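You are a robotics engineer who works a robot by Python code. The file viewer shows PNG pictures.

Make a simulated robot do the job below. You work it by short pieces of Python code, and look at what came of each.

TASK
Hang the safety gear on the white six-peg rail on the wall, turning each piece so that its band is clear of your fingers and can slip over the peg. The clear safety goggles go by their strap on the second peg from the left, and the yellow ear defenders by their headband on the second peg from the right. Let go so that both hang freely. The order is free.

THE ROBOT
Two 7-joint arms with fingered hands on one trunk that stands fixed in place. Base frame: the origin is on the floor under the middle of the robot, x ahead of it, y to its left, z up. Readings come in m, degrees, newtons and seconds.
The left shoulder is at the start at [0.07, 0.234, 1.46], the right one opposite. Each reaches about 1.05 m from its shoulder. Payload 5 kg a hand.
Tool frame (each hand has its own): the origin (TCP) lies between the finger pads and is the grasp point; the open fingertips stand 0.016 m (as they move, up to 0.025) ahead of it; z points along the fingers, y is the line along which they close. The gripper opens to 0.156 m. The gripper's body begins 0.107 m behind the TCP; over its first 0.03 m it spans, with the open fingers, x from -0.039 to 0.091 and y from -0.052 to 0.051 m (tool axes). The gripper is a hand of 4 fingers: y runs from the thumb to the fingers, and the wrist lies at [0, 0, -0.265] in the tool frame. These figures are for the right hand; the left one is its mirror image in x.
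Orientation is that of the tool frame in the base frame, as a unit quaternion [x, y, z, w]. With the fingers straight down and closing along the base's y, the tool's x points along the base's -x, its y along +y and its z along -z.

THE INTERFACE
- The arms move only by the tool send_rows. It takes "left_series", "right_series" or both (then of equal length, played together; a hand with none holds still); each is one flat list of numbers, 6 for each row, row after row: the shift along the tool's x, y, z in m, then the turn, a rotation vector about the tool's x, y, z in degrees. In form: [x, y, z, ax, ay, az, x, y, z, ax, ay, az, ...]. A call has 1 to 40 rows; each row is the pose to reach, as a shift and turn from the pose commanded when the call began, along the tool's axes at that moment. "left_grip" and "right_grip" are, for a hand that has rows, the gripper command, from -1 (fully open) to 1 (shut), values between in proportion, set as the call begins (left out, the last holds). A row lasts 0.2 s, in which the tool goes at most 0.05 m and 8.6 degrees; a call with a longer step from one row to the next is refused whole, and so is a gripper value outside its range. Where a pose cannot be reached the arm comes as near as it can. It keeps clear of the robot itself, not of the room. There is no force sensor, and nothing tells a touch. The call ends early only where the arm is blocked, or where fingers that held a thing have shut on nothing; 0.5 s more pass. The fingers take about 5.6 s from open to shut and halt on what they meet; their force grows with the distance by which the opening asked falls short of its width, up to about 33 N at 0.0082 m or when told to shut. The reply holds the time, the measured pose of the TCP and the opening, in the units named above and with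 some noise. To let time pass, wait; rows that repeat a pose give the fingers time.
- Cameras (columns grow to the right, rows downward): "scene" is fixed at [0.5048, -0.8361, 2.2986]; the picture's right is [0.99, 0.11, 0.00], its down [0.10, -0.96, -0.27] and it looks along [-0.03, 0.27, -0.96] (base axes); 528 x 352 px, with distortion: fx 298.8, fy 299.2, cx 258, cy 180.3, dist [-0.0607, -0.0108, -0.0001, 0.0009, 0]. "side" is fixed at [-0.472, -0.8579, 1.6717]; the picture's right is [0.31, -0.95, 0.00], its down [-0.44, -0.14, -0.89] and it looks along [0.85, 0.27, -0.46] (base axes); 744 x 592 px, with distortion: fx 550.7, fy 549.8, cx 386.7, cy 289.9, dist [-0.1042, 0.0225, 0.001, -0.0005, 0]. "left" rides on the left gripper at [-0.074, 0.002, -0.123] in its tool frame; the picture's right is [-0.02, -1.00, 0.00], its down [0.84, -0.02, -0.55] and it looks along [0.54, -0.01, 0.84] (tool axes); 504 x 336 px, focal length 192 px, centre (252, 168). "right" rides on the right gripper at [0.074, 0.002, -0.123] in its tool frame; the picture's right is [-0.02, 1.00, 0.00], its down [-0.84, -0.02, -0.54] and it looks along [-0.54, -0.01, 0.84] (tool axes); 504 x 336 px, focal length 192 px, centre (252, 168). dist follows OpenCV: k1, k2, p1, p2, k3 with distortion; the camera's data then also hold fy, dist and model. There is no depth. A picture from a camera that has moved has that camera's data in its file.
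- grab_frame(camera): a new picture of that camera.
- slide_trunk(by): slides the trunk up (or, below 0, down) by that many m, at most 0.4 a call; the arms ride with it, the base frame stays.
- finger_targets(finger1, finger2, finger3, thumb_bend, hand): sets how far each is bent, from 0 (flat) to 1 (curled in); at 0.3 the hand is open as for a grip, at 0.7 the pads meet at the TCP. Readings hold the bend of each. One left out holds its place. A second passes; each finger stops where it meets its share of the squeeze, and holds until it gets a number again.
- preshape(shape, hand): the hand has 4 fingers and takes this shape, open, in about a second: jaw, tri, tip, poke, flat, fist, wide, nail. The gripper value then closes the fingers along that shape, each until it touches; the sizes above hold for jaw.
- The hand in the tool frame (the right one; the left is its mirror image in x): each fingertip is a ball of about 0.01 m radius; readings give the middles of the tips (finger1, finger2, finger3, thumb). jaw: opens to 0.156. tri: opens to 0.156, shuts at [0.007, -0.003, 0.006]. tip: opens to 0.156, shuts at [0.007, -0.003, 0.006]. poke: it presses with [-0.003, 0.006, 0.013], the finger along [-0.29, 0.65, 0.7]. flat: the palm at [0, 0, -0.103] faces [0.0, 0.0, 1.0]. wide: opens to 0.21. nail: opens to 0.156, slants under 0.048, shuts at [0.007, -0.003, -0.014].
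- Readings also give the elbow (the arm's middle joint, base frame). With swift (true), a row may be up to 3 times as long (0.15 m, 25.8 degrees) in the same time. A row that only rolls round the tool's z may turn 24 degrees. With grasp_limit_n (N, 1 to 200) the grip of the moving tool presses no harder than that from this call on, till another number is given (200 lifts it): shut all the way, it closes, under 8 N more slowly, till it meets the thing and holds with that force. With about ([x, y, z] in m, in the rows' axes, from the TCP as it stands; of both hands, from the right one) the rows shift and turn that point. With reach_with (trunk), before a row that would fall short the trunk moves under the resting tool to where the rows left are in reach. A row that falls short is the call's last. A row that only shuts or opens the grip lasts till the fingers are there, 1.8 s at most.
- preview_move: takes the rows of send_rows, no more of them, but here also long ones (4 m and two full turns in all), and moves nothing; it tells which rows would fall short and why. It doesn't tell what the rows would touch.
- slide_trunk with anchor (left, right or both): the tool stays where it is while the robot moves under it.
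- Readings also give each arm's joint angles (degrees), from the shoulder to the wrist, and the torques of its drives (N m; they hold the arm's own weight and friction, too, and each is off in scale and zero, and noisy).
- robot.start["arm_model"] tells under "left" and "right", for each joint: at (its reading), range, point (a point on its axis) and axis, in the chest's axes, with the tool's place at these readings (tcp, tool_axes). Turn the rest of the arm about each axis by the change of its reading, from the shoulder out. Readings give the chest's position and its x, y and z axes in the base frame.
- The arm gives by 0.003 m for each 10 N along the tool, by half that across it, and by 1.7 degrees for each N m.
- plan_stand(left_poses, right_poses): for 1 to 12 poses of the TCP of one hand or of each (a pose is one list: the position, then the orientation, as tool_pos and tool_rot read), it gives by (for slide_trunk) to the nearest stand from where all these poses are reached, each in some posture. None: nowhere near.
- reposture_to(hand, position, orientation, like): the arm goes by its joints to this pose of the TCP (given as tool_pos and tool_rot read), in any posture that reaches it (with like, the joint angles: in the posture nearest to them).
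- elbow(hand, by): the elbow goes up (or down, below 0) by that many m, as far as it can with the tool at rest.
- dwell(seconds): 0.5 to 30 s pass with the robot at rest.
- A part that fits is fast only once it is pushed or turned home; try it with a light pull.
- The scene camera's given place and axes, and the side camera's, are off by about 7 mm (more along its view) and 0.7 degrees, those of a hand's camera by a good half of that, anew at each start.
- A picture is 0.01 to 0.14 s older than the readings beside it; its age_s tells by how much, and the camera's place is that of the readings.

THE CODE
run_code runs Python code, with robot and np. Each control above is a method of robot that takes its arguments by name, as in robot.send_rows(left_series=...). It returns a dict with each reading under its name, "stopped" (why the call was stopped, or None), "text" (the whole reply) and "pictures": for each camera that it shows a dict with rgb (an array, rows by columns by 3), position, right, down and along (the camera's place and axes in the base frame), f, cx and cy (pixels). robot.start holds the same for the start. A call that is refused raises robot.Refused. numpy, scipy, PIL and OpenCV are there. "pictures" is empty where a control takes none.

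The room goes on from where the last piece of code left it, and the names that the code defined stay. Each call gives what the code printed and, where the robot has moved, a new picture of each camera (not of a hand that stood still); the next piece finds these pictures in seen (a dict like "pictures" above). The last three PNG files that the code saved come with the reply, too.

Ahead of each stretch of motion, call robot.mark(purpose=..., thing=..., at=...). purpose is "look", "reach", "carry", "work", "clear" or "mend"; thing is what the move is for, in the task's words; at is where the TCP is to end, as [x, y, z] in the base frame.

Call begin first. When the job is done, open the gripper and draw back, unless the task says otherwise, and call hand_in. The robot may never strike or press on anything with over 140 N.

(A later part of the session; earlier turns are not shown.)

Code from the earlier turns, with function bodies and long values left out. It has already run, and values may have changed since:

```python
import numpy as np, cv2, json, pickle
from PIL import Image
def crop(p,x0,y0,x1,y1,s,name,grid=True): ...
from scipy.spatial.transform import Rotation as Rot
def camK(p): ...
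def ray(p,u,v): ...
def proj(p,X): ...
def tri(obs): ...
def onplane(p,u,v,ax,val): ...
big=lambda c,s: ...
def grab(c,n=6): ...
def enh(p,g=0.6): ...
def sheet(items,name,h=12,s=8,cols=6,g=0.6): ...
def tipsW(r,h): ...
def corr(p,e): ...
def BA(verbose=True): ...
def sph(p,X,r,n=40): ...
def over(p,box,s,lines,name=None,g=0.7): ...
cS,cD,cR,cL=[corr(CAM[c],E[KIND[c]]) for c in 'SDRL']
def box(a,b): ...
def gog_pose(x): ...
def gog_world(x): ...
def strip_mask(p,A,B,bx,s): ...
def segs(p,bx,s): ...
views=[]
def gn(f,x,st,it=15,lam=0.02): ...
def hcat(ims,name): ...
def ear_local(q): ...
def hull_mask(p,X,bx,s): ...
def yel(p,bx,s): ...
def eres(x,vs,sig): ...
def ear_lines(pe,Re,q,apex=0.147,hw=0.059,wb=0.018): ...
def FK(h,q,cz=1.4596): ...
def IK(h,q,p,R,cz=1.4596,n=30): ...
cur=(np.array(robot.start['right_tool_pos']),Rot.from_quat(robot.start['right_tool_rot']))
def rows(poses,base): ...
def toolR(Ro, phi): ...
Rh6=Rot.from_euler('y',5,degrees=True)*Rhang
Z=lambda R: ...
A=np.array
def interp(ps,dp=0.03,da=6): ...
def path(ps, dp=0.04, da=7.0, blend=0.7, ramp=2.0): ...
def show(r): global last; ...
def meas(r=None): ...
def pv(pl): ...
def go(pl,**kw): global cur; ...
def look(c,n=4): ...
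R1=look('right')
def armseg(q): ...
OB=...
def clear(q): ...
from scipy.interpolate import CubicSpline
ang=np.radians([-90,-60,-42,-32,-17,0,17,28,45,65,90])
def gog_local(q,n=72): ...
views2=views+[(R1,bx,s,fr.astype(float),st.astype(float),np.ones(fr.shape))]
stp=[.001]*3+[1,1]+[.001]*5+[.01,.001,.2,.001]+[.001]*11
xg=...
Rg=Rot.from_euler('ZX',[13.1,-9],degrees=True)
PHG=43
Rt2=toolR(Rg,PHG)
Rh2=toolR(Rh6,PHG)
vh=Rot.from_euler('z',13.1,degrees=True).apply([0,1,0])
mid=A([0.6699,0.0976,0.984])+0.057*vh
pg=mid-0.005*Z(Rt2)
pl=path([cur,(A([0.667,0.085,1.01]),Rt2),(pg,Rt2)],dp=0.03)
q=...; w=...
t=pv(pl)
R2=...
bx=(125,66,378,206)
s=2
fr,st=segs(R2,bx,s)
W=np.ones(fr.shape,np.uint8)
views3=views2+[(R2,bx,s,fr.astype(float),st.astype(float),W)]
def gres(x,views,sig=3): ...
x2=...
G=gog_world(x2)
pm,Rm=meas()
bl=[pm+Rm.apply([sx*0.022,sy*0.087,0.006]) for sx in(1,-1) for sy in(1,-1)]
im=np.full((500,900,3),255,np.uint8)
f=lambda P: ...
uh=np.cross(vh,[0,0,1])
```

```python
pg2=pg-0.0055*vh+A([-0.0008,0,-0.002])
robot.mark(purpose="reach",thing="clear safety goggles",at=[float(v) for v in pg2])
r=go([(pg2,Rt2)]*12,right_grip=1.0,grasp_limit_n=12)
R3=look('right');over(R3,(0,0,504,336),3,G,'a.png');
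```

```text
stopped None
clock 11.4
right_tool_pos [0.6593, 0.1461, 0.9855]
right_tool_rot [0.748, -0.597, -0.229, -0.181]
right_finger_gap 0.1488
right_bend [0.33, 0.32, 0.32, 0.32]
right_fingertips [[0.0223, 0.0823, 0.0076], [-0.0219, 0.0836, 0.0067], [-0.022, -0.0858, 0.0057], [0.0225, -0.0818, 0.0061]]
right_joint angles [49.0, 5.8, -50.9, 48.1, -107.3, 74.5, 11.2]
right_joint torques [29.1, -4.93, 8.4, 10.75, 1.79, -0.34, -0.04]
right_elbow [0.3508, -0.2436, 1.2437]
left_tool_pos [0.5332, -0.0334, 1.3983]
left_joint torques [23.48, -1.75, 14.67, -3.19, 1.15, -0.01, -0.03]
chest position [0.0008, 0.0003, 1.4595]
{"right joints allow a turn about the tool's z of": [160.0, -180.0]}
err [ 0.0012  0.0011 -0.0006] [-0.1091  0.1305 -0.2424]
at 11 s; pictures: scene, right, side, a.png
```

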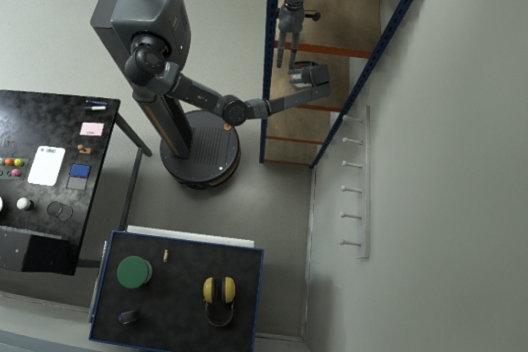

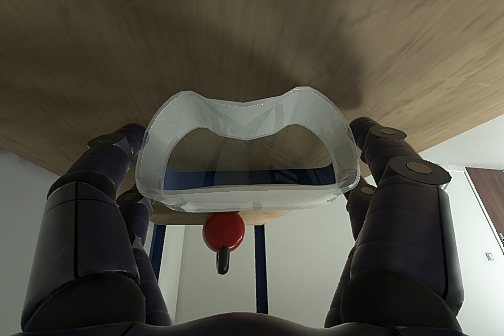

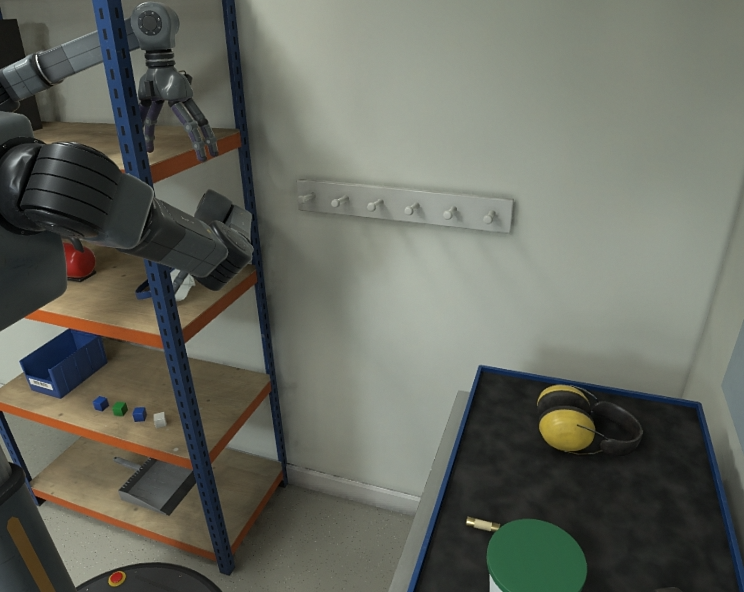

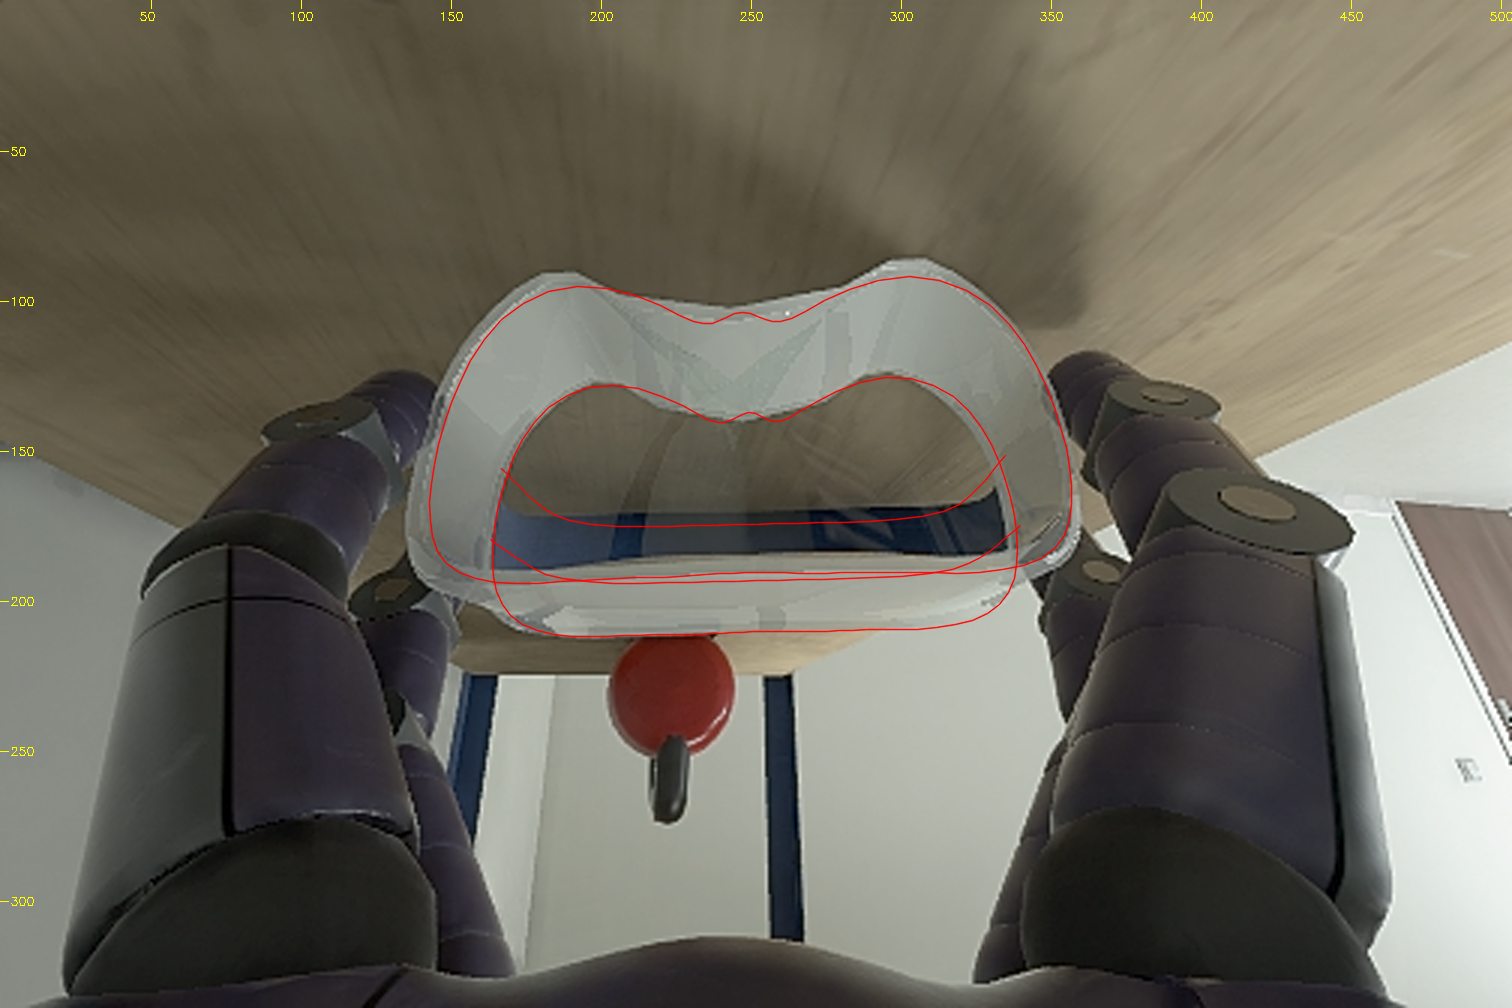

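```python
pm,Rm=meas()
Gt=[Rm.inv().apply(g-pm) for g in G];GP=np.vstack(Gt)
apx_t=(Gt[2][15]+Gt[3][15])/2;print('apex in tool',apx_t,'at hang',Rh2.apply(apx_t),'extent',Rh2.apply(GP).min(0),Rh2.apply(GP).max(0))
HP=A([[sx*0.033,sy*y,z] for sx in(1,-1) for sy in(1,-1) for y,z in((0.097,0.016),(0.097,-0.02),(0.09,-0.05),(0.052,-0.11))]+[[0.091,0,-0.11],[0.091,0,-0.14]])
def oclear(P,p,R):
    X=p+R.apply(P);return min((round(float(np.linalg.norm(X-np.clip(X,lo,hi),axis=1).min()),3),m) for m,(lo,hi) in OB.items())
up=(A([0.656,0.10,1.016]),Rt2)
pl=path([cur,(pg2+[0,-0.003,0.02],Rt2),up],dp=0.02)
pl2=path([up,(A([0.652,-0.09,1.045]),Rt2),(A([0.735,-0.3,1.155]),Rh2)],blend=1.2)
q=A(last['right_joint angles'])
for p,R in pl+pl2:
    q,e=IK('right',q,p,R);print(p,q.round(),clear(q)[0],oclear(GP,p,R),oclear(HP,p,R))
t=pv(pl+pl2+[(A([0.832,-0.3,1.155]),Rh2),(A([0.832,-0.3,1.12]),Rh2),(A([0.75,-0.3,1.09]),Rh2)]);print(t)
robot.mark(purpose="carry",thing="clear safety goggles",at=[0.832,-0.3,1.125])
r=go(pl)
R4=look('right');pm,Rm=meas();over(R4,(0,0,504,336),3,[pm+Rm.apply(g) for g in Gt],'a.png');
```

```text
apex in tool [-0.0651  0.0006  0.0594] at hang [0.0067 0.0006 0.0879] extent [-0.0365 -0.0804 -0.0524] [0.0353 0.0812 0.0886]
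[0.6581 0.1444 0.99  ] [  49.    6.  -51.   49. -107.   75.   11.] (0.056, 'motor', 'sh4') (0.014, 'sh3') (0.018, 'sh3')
[0.658  0.1416 1.0008] [  49.    7.  -51.   51. -107.   76.   12.] (0.045, 'motor', 'sh4') (0.025, 'sh3') (0.029, 'sh3')
[0.6575 0.1307 1.0086] [  49.    9.  -50.   53. -107.   77.   13.] (0.038, 'motor', 'sh4') (0.033, 'sh3') (0.037, 'sh3')
[0.6568 0.1154 1.0124] [  48.   11.  -50.   55. -106.   78.   13.] (0.034, 'motor', 'sh4') (0.037, 'sh3') (0.041, 'sh3')
[0.6562 0.1039 1.0151] [  48.   12.  -50.   57. -106.   78.   13.] (0.033, 'motor', 'sh4') (0.039, 'sh3') (0.043, 'sh3')
[0.656 0.1   1.016] [  48.   13.  -49.   57. -106.   78.   13.] (0.033, 'motor', 'sh4') (0.04, 'sh3') (0.044, 'sh3')
[0.6558 0.0904 1.0175] [  47.   14.  -49.   58. -105.   79.   13.] (0.035, 'motor', 'sh4') (0.042, 'sh3') (0.046, 'sh3')
[0.6552 0.0615 1.0219] [  47.   17.  -48.   61. -104.   80.   12.] (0.046, 'motor', 'sh4') (0.046, 'sh3') (0.05, 'sh3')
[0.6544 0.0232 1.0277] [  45.   22.  -47.   64. -103.   82.   11.] (0.04, 'motor', 'pegs') (0.052, 'sh3') (0.056, 'sh3')
[ 0.6537 -0.0145  1.0336] [  44.   26.  -45.   66. -101.   83.    9.] (0.042, 'motor', 'pegs') (0.058, 'sh3') (0.061, 'postF')
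[ 0.6536 -0.0495  1.0395] [ 43.  29. -43.  68. -99.  84.   7.] (0.048, 'motor', 'pegs') (0.071, 'postF') (0.07, 'postF')
[ 0.6547 -0.078   1.0453] [ 41.  33. -41.  71. -97.  83.   6.] (0.057, 'motor', 'pegs') (0.078, 'postF') (0.087, 'postF')
[ 0.6573 -0.098   1.0511] [ 37.  36. -38.  73. -95.  80.   5.] (0.073, 'motor', 'pegs') (0.088, 'postF') (0.101, 'postF')
[ 0.6611 -0.112   1.0569] [ 33.  38. -34.  77. -92.  75.   4.] (0.092, 'motor', 'pegs') (0.099, 'postF') (0.105, 'pegs')
[ 0.6653 -0.1236  1.0627] [ 28.  40. -31.  79. -89.  70.   2.] (0.104, 'hand', 'pegs') (0.108, 'sh3') (0.092, 'pegs')
[ 0.6697 -0.1347  1.0684] [ 22.  42. -27.  82. -86.  64.  -0.] (0.113, 'hand', 'pegs') (0.117, 'sh3') (0.078, 'pegs')
[ 0.674  -0.1458  1.0742] [ 17.  42. -22.  84. -82.  59.  -3.] (0.122, 'hand', 'pegs') (0.103, 'pegs') (0.072, 'pegs')
[ 0.6784 -0.1568  1.08  ] [ 11.  41. -18.  85. -78.  54.  -7.] (0.13, 'hand', 'pegs') (0.089, 'pegs') (0.063, 'pegs')
[ 0.6827 -0.1678  1.0857] [  7.  39. -14.  86. -75.  50. -12.] (0.138, 'hand', 'pegs') (0.072, 'pegs') (0.057, 'pegs')
[ 0.6871 -0.1788  1.0915] [  3.  35. -10.  87. -71.  47. -17.] (0.146, 'hand', 'pegs') (0.054, 'pegs') (0.048, 'pegs')
[ 0.6915 -0.1898  1.0973] [ -0.  31.  -7.  87. -68.  45. -23.] (0.153, 'hand', 'pegs') (0.041, 'pegs') (0.042, 'pegs')
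[ 0.6958 -0.2008  1.1031] [ -3.  26.  -3.  87. -64.  44. -29.] (0.16, 'hand', 'pegs') (0.027, 'pegs') (0.04, 'pegs')
[ 0.7002 -0.2119  1.1088] [ -4.  21.  -0.  86. -61.  44. -35.] (0.165, 'hand', 'pegs') (0.021, 'pegs') (0.039, 'pegs')
[ 0.7045 -0.2229  1.1146] [ -4.  15.   3.  85. -57.  44. -40.] (0.169, 'hand', 'pegs') (0.02, 'pegs') (0.041, 'pegs')
[ 0.7089 -0.2339  1.1204] [ -4.  10.   5.  84. -54.  44. -46.] (0.172, 'hand', 'pegs') (0.021, 'pegs') (0.044, 'pegs')
[ 0.7132 -0.2449  1.1261] [ -3.   4.   8.  82. -50.  46. -51.] (0.174, 'hand', 'pegs') (0.024, 'pegs') (0.049, 'pegs')
[ 0.7176 -0.2559  1.1319] [ -2.  -1.  11.  80. -47.  47. -57.] (0.174, 'hand', 'pegs') (0.027, 'pegs') (0.053, 'pegs')
[ 0.7219 -0.2669  1.1377] [  0.  -5.  13.  78. -43.  49. -61.] (0.172, 'hand', 'pegs') (0.031, 'pegs') (0.058, 'pegs')
[ 0.7263 -0.278   1.1435] [  3.  -9.  16.  76. -40.  51. -66.] (0.169, 'hand', 'pegs') (0.035, 'pegs') (0.06, 'pegs')
[ 0.7306 -0.289   1.1492] [  5. -13.  18.  73. -36.  54. -70.] (0.165, 'hand', 'pegs') (0.039, 'pegs') (0.06, 'pegs')
[ 0.7339 -0.2972  1.1536] [  8. -15.  20.  71. -33.  55. -73.] (0.16, 'hand', 'pegs') (0.038, 'pegs') (0.06, 'pegs')
[ 0.735 -0.3    1.155] [  9. -16.  21.  70. -32.  56. -74.] (0.158, 'hand', 'pegs') (0.038, 'pegs') (0.06, 'pegs')
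every row is in reach
right fingertips at the last pose, as now bent (base frame): [[0.77, -0.217, 1.077], [0.742, -0.215, 1.111], [0.742, -0.384, 1.111], [0.77, -0.381, 1.077]]
stopped None
clock 13.1
right_tool_pos [0.6569, 0.1002, 1.0174]
right_tool_rot [0.748, -0.597, -0.229, -0.181]
right_finger_gap 0.1479
right_bend [0.33, 0.32, 0.32, 0.32]
right_fingertips [[0.0223, 0.0823, 0.0076], [-0.0216, 0.0827, 0.005], [-0.0217, -0.0843, 0.0058], [0.0225, -0.0818, 0.0061]]
right_joint angles [47.3, 12.5, -48.2, 57.5, -106.8, 79.0, 13.2]
right_joint torques [29.05, -3.29, 10.03, 11.02, 2.04, -0.39, -0.05]
right_elbow [0.3435, -0.287, 1.2387]
left_tool_pos [0.5334, -0.0332, 1.3982]
left_joint torques [24.42, -2.4, 13.92, -4.03, 1.01, 0.11, -0.08]
chest position [0.0011, 0.0007, 1.4588]
{"right joints allow a turn about the tool's z of": [160.0, -180.0]}
err [0.0009 0.0002 0.0014] [-0.1091  0.1305 -0.2424]
at 13 s; pictures: scene, right, side, a.png
```

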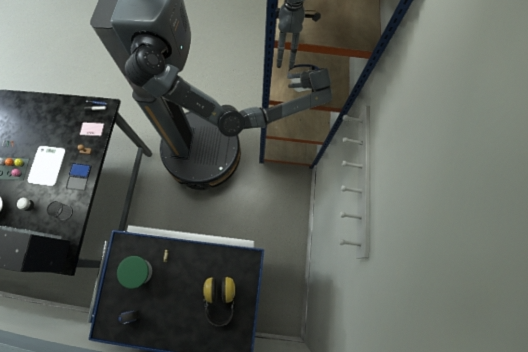

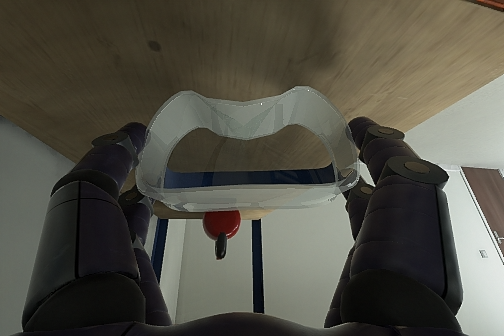

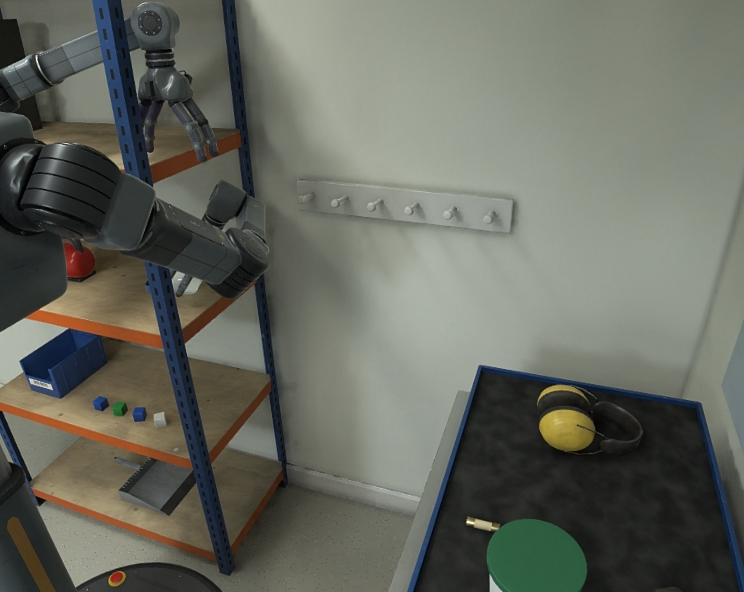

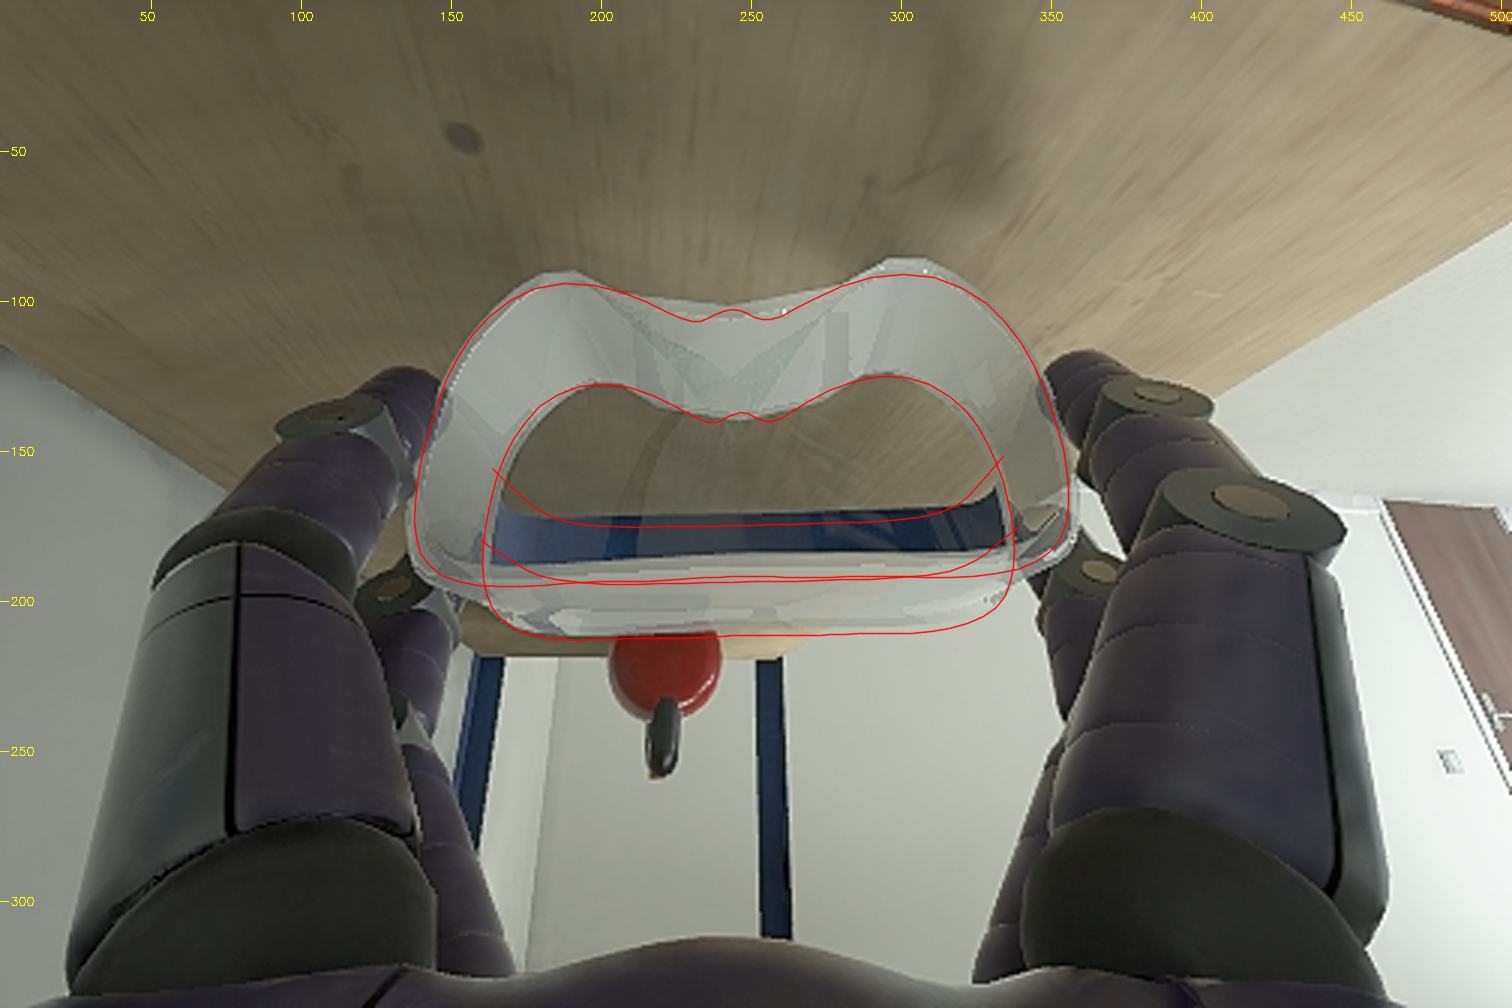

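```python
Rmid=Rt2*Rot.from_rotvec((Rt2.inv()*Rh2).as_rotvec()*0.62)
pl2=path([cur,(A([0.652,-0.09,1.045]),Rt2),(A([0.688,-0.235,1.10]),Rmid),(A([0.745,-0.3,1.146]),Rh2)],blend=1.4)
q=A(last['right_joint angles']);w=[]
for p,R in pl2:
    q,e=IK('right',q,p,R);w.append((clear(q)[0],oclear(GP,p,R),oclear(HP,p,R)))
print([min(x) for x in zip(*w)],len(pl2))
t=pv(pl2+[(A([0.832,-0.3,1.146]),Rh2),(A([0.832,-0.3,1.12]),Rh2),(A([0.75,-0.3,1.09]),Rh2)]);print(t)
if t.startswith('every row') and min(min(x)[0] for x in zip(*w))>0.02:
    r=go(pl2)
    R5=look('right');S5=look('scene');D5=look('side');pm,Rm=meas();Gw=[pm+Rm.apply(g) for g in Gt]
    def peg(y):
        t=np.linspace(0,2*np.pi,20);d=A([-0.9945,0,0.1045]);n=A([0.1045,0,0.9945]);b=A([0.88,y,1.2])
        return [(b+d*l+r*(np.outer(np.cos(t),[0,1,0])+np.outer(np.sin(t),n)),(0,255,0)) for l,r in((0,0.007),(0.076,0.0108))]
    PEG=sum([peg(-0.2-0.1*i) for i in range(6)],[])
    over(R5,(0,0,504,336),3,Gw+PEG,'a.png');over(S5,(290,100,380,180),10,Gw+PEG,'b.png');over(D5,(270,165,400,275),8,Gw+PEG,'c.png')
```

```text
[(0.035, 'motor', 'sh4'), (0.031, 'pegs'), (0.046, 'sh3')] 26
every row is in reach
right fingertips at the last pose, as now bent (base frame): [[0.77, -0.217, 1.077], [0.742, -0.216, 1.111], [0.742, -0.383, 1.111], [0.77, -0.381, 1.077]]
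stopped None
clock 19.5
right_tool_pos [0.7447, -0.2989, 1.1454]
right_tool_rot [0.002, 0.438, 0.0, 0.899]
right_finger_gap 0.1483
right_bend [0.33, 0.32, 0.32, 0.32]
right_fingertips [[0.0223, 0.0823, 0.0076], [-0.0217, 0.084, 0.006], [-0.0217, -0.0843, 0.0058], [0.0225, -0.0818, 0.0061]]
right_joint angles [6.5, -6.3, 7.6, 69.7, -12.0, 52.9, -84.0]
right_joint torques [18.26, -0.67, -1.74, 14.65, -0.95, 1.27, 0.03]
right_elbow [0.1421, -0.1982, 1.1118]
left_tool_pos [0.5333, -0.0336, 1.3983]
left_joint torques [23.1, -1.15, 14.49, -3.51, 1.12, 0.26, -0.03]
chest position [0.001, 0.0003, 1.459]
{"right joints allow a turn about the tool's z of": [290.0, -30.0]}
err [-0.0003  0.0011 -0.0006] [ 0.206  -0.0486 -0.1005]
at 20 s; pictures: scene, right, side, a.png, b.png, c.png
```

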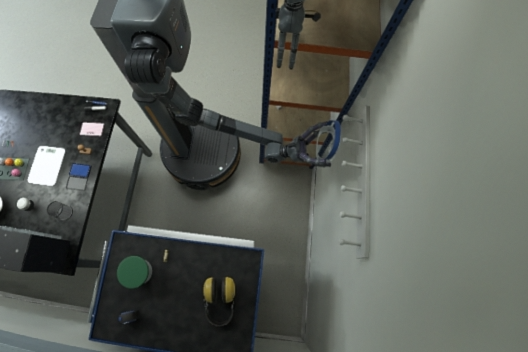

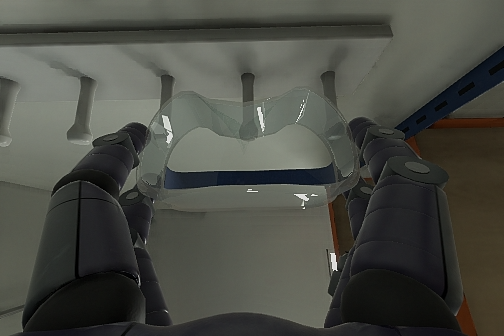

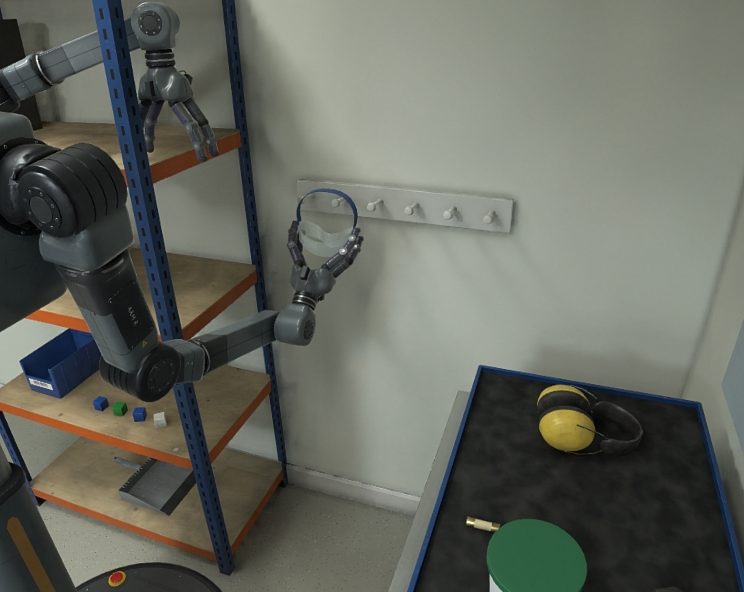

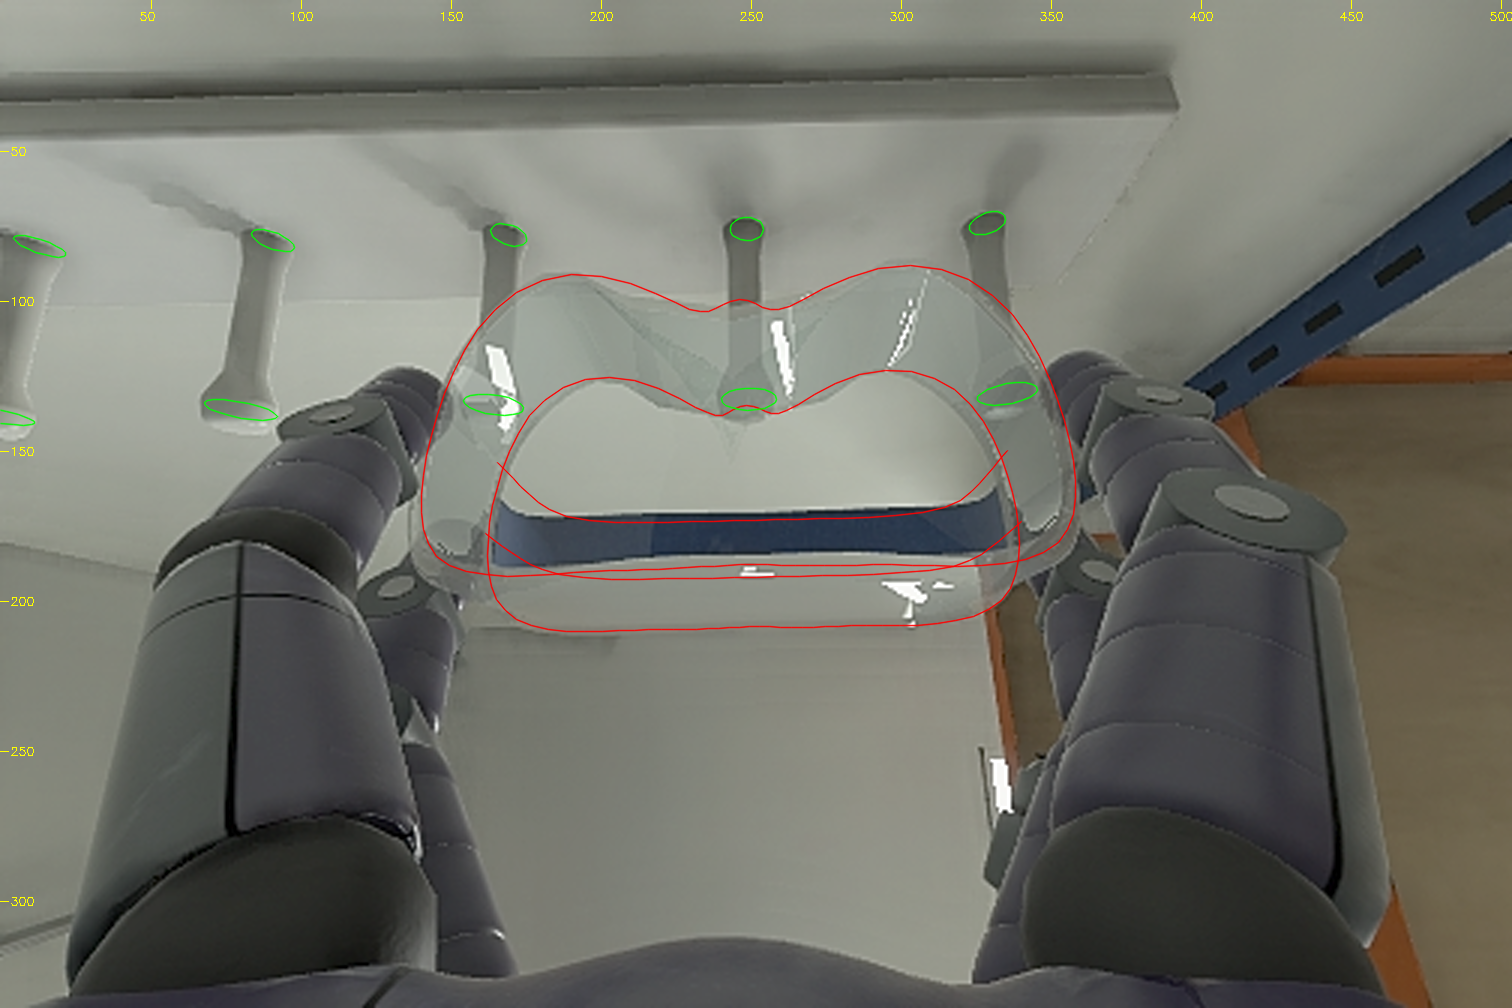

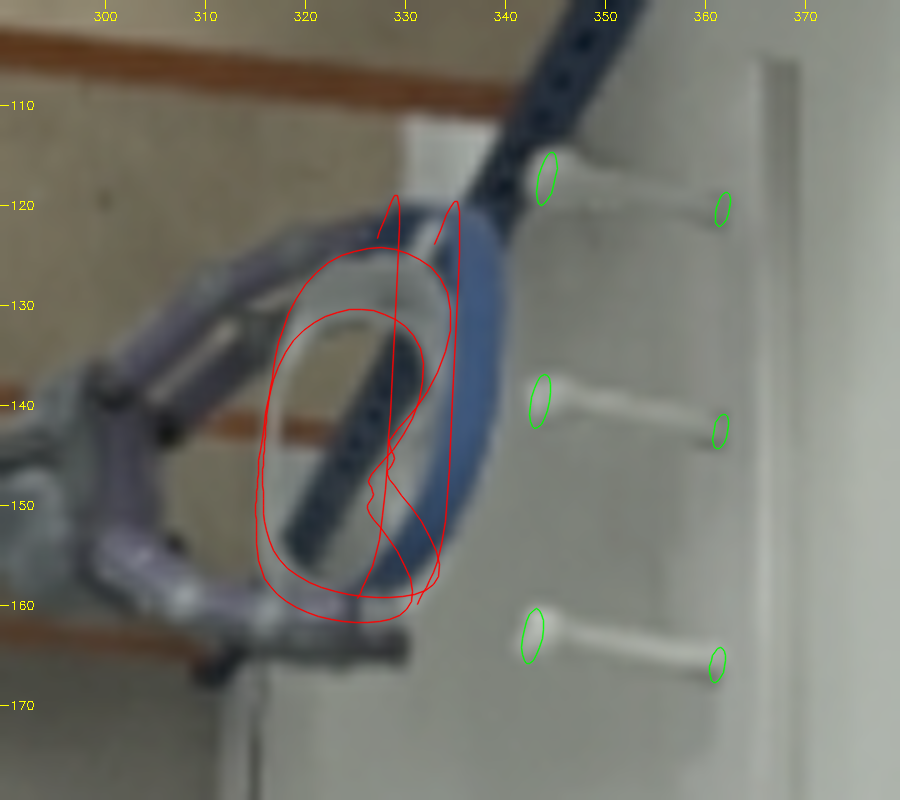

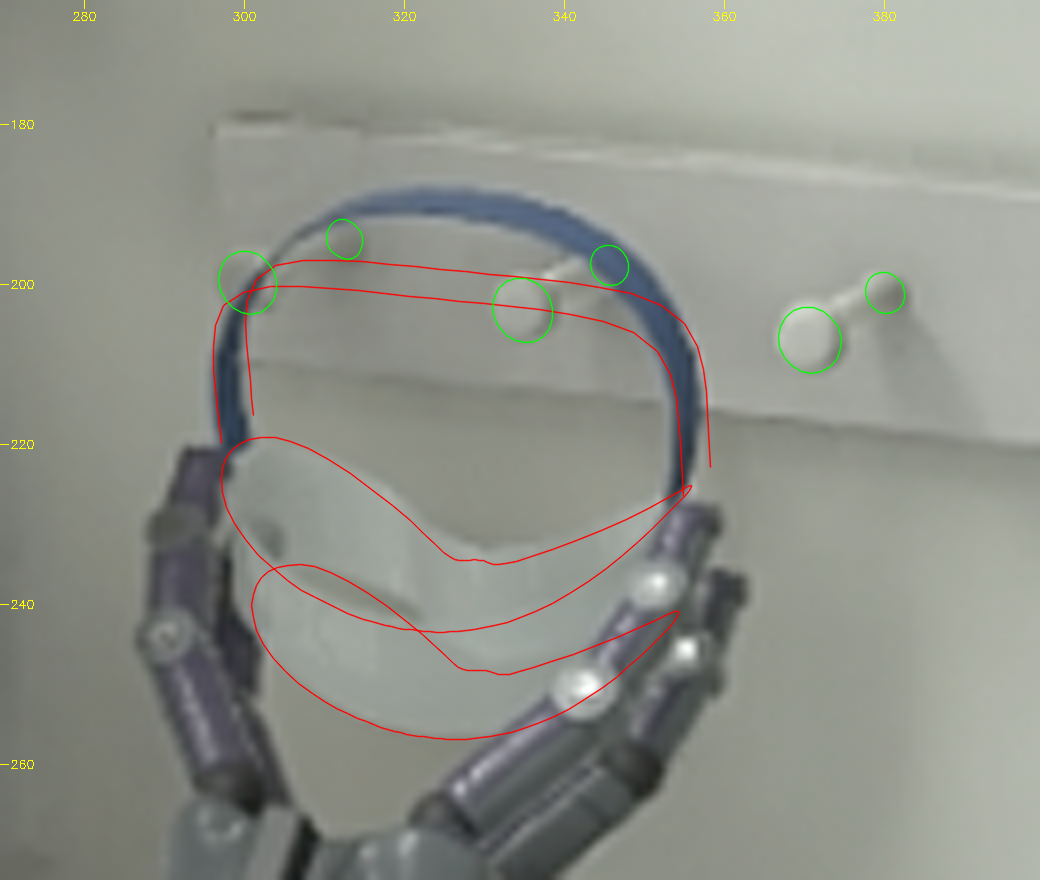

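```python
def strap(x):
    c=A(x[:3]);R=Rot.from_euler('yxz',[x[3],x[8],x[9]],degrees=True);a,Ls,ws,es=x[4:8]
    s=np.linspace(-0.35,np.pi+0.35,41);rr=(np.abs(np.cos(s))**es+np.abs(np.sin(s))**es)**(-1/es)
    return [c+R.apply(np.stack([s*0+w,a*rr*np.cos(s),Ls*rr*np.sin(s)],1)) for w in(-ws/2,ws/2)]
def blue(p,bx,s,th):
    x0,y0,x1,y1=bx;im=cv2.resize(p['rgb'][y0:y1,x0:x1].astype(np.float32),None,fx=s,fy=s,interpolation=cv2.INTER_CUBIC)
    return ((im[...,2]-im[...,0])>th).astype(float)
sv=[]
for p,bx,s,th,ign in[(S5,(324,121,346,160),8,18,[[(324,121),(333,121),(332,141),(324,152)]]),(D5,(290,182,364,219),6,7,[]),(R5,(165,160,335,183),3,6,[])]:
    m=blue(p,bx,s,th);W=np.ones(m.shape,np.uint8)
    for g in ign: cv2.fillPoly(W,[((A(g)-bx[:2]+0.0)*s).astype(np.int32)],0)
    sv.append((p,bx,s,m,W))
def sres(x,sig):
    a,b=strap(x);r=[]
    for p,bx,s,m,W in sv:
        k=int(round(0.0008*p['f']/np.linalg.norm(p['position']-a[20])*s))*2+1
        mm=cv2.dilate(strip_mask(p,a,b,bx,s),cv2.getStructuringElement(cv2.MORPH_ELLIPSE,(k,k)))
        r.append(cv2.GaussianBlur((mm-m)*W,(0,0),sig)[::3,::3].ravel())
    r.append([x[8]/1,x[9]/1])
    return np.concatenate(r)
xs=[0.75,-0.299,1.19,13,0.078,0.068,0.02,2.1,0,0]
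for sig in(12,6,3):
    xs,c=gn(lambda x:sres(x,sig),xs,[.001]*3+[1,.001,.001,.001,.1,.5,.5],lam=0.2);print(xs,c)
ST=strap(xs);print('apex',ST[0][20],ST[1][20],'tcp',pm,'ymin/max',ST[0][:,1].min(),ST[0][:,1].max())
hcat([over(S5,(305,110,365,170),9,ST+PEG),over(D5,(285,175,375,265),6,ST+PEG)],'a.png');over(R5,(130,60,370,220),5,ST+PEG,'b.png');
print('knob',[onplane(R5,u,v,1,-0.5) for u,v in[(79,143),(79,135),(81,124)]],[onplane(R5,u,v,2,1.207) for u,v in[(79,142),(79,135),(81,124),(67,135),(92,137),(76,110),(90,110)]])
```

```text
[ 0.7491 -0.2986  1.198  12.5095  0.0809  0.065   0.0196  1.8947  0.5658 -0.3969] 318.26779357912926
[ 0.7484 -0.2988  1.197  13.531   0.0803  0.0641  0.0189  2.0378  1.4896 -0.789 ] 521.0390397606329
[ 0.7473 -0.2993  1.1965 14.3851  0.0802  0.0657  0.0193  2.0108  1.1689 -0.54  ] 768.14551094823
apex [ 0.7542 -0.3007  1.2626] [ 0.7729 -0.3008  1.2578] tcp [ 0.7447 -0.2989  1.1454] ymin/max -0.37937603690642335 -0.21914035339377425
knob [array([ 0.7962, -0.5   ,  1.209 ]), array([ 0.8052, -0.5   ,  1.2062]), array([ 0.819 , -0.5   ,  1.2047])] [array([ 0.7965, -0.4983,  1.207 ]), array([ 0.8056, -0.5008,  1.207 ]), array([ 0.8205, -0.5024,  1.207 ]), array([ 0.806 , -0.5152,  1.207 ]), array([ 0.8026, -0.4845,  1.207 ]), array([ 0.8405, -0.5141,  1.207 ]), array([ 0.8401, -0.4965,  1.207 ])]
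at 20 s; pictures: a.png, b.png
```

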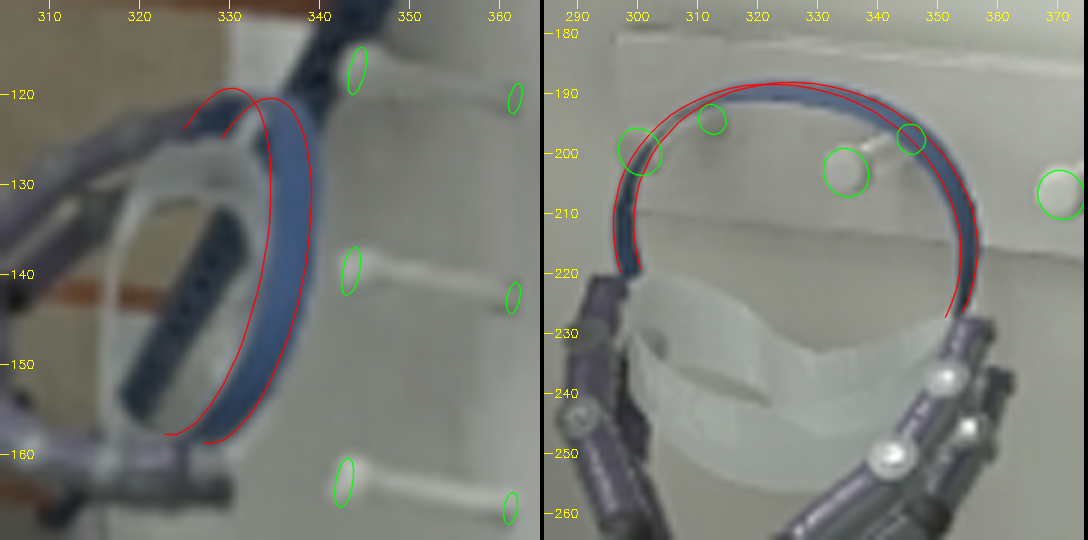

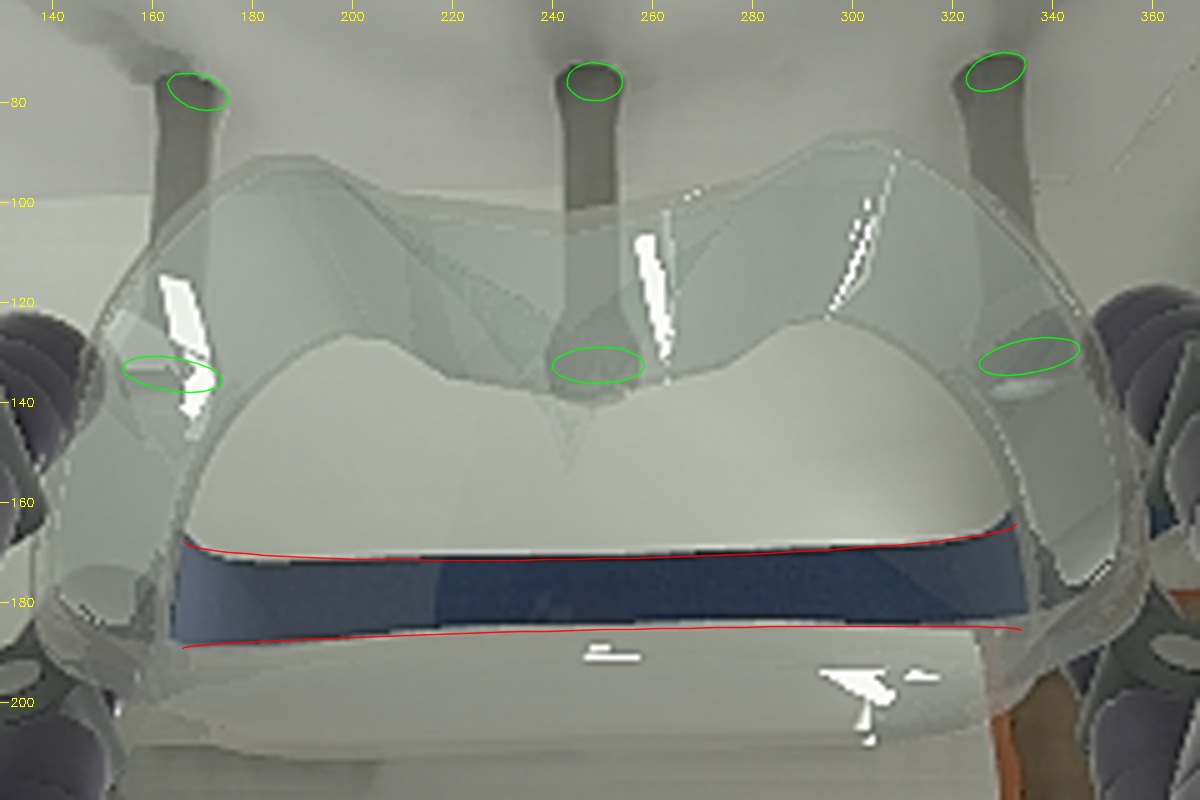

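```python
STt=[Rm.inv().apply(s-pm) for s in ST]
Rh2b=Rot.from_euler('y',-1,degrees=True)*Rh2
fin=(A([0.823,-0.3005,1.101]),Rh2b)
pl=path([cur,(A([0.823,-0.3005,1.13]),Rh2b),fin],dp=0.016,blend=0.5)
for p,R in pl: print(p,p+R.apply(STt[0][20]),p+R.apply(STt[1][20]))
t=pv(pl);print(t)
if t.startswith('every row'):
    robot.mark(purpose="carry",thing="clear safety goggles",at=[float(v) for v in fin[0]])
    r=go(pl)
    R6=look('right');S6=look('scene');D6=look('side');pm,Rm=meas();Gw=[pm+Rm.apply(g) for g in STt]
    over(R6,(80,40,430,280),4,Gw+PEG,'a.png');hcat([over(S6,(310,105,380,175),8,[]),over(D6,(290,175,390,285),7,Gw+PEG)],'b.png')
```

```text
[ 0.7488 -0.3     1.1452] [ 0.7583 -0.3014  1.2624] [ 0.777  -0.3014  1.2576]
[ 0.7602 -0.3001  1.1429] [ 0.7695 -0.3014  1.2601] [ 0.7881 -0.3015  1.2554]
[ 0.7754 -0.3002  1.1398] [ 0.7843 -0.3015  1.257 ] [ 0.803  -0.3016  1.2523]
[ 0.7906 -0.3003  1.1366] [ 0.7991 -0.3016  1.2539] [ 0.8178 -0.3017  1.2493]
[ 0.8058 -0.3004  1.1335] [ 0.8138 -0.3017  1.2508] [ 0.8325 -0.3018  1.2463]
[ 0.8188 -0.3005  1.1286] [ 0.8265 -0.3018  1.2459] [ 0.8452 -0.3019  1.2414]
[ 0.8229 -0.3005  1.1164] [ 0.8305 -0.3018  1.2337] [ 0.8492 -0.3019  1.2293]
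[ 0.823  -0.3005  1.1049] [ 0.8306 -0.3018  1.2222] [ 0.8493 -0.3019  1.2177]
[ 0.823  -0.3005  1.101 ] [ 0.8306 -0.3018  1.2183] [ 0.8493 -0.3019  1.2139]
every row is in reach
right fingertips at the last pose, as now bent (base frame): [[0.843, -0.218, 1.089], [0.814, -0.216, 1.122], [0.814, -0.384, 1.122], [0.843, -0.382, 1.089]]
stopped None
clock 21.8
right_tool_pos [0.8241, -0.3014, 1.1043]
right_tool_rot [0.0, 0.431, -0.002, 0.902]
right_finger_gap 0.1483
right_bend [0.33, 0.32, 0.32, 0.32]
right_fingertips [[0.0223, 0.0823, 0.0076], [-0.0217, 0.084, 0.006], [-0.0217, -0.0843, 0.0058], [0.022, -0.0823, 0.008]]
right_joint angles [27.4, -2.0, 5.3, 34.8, -6.0, 66.8, -88.7]
right_joint torques [22.62, -0.7, -0.8, 11.6, -1.02, 0.53, -0.02]
right_elbow [0.2615, -0.2274, 1.163]
left_tool_pos [0.5335, -0.0343, 1.3975]
left_joint torques [23.12, -1.68, 14.39, -4.27, 1.03, 0.16, -0.1]
chest position [0.0014, -0.0002, 1.4593]
{"right joints allow a turn about the tool's z of": [280.0, -90.0]}
err [ 0.0011 -0.0009  0.0033] [-0.0987  0.0795 -0.2069]
at 22 s; pictures: scene, right, side, a.png, b.png
```

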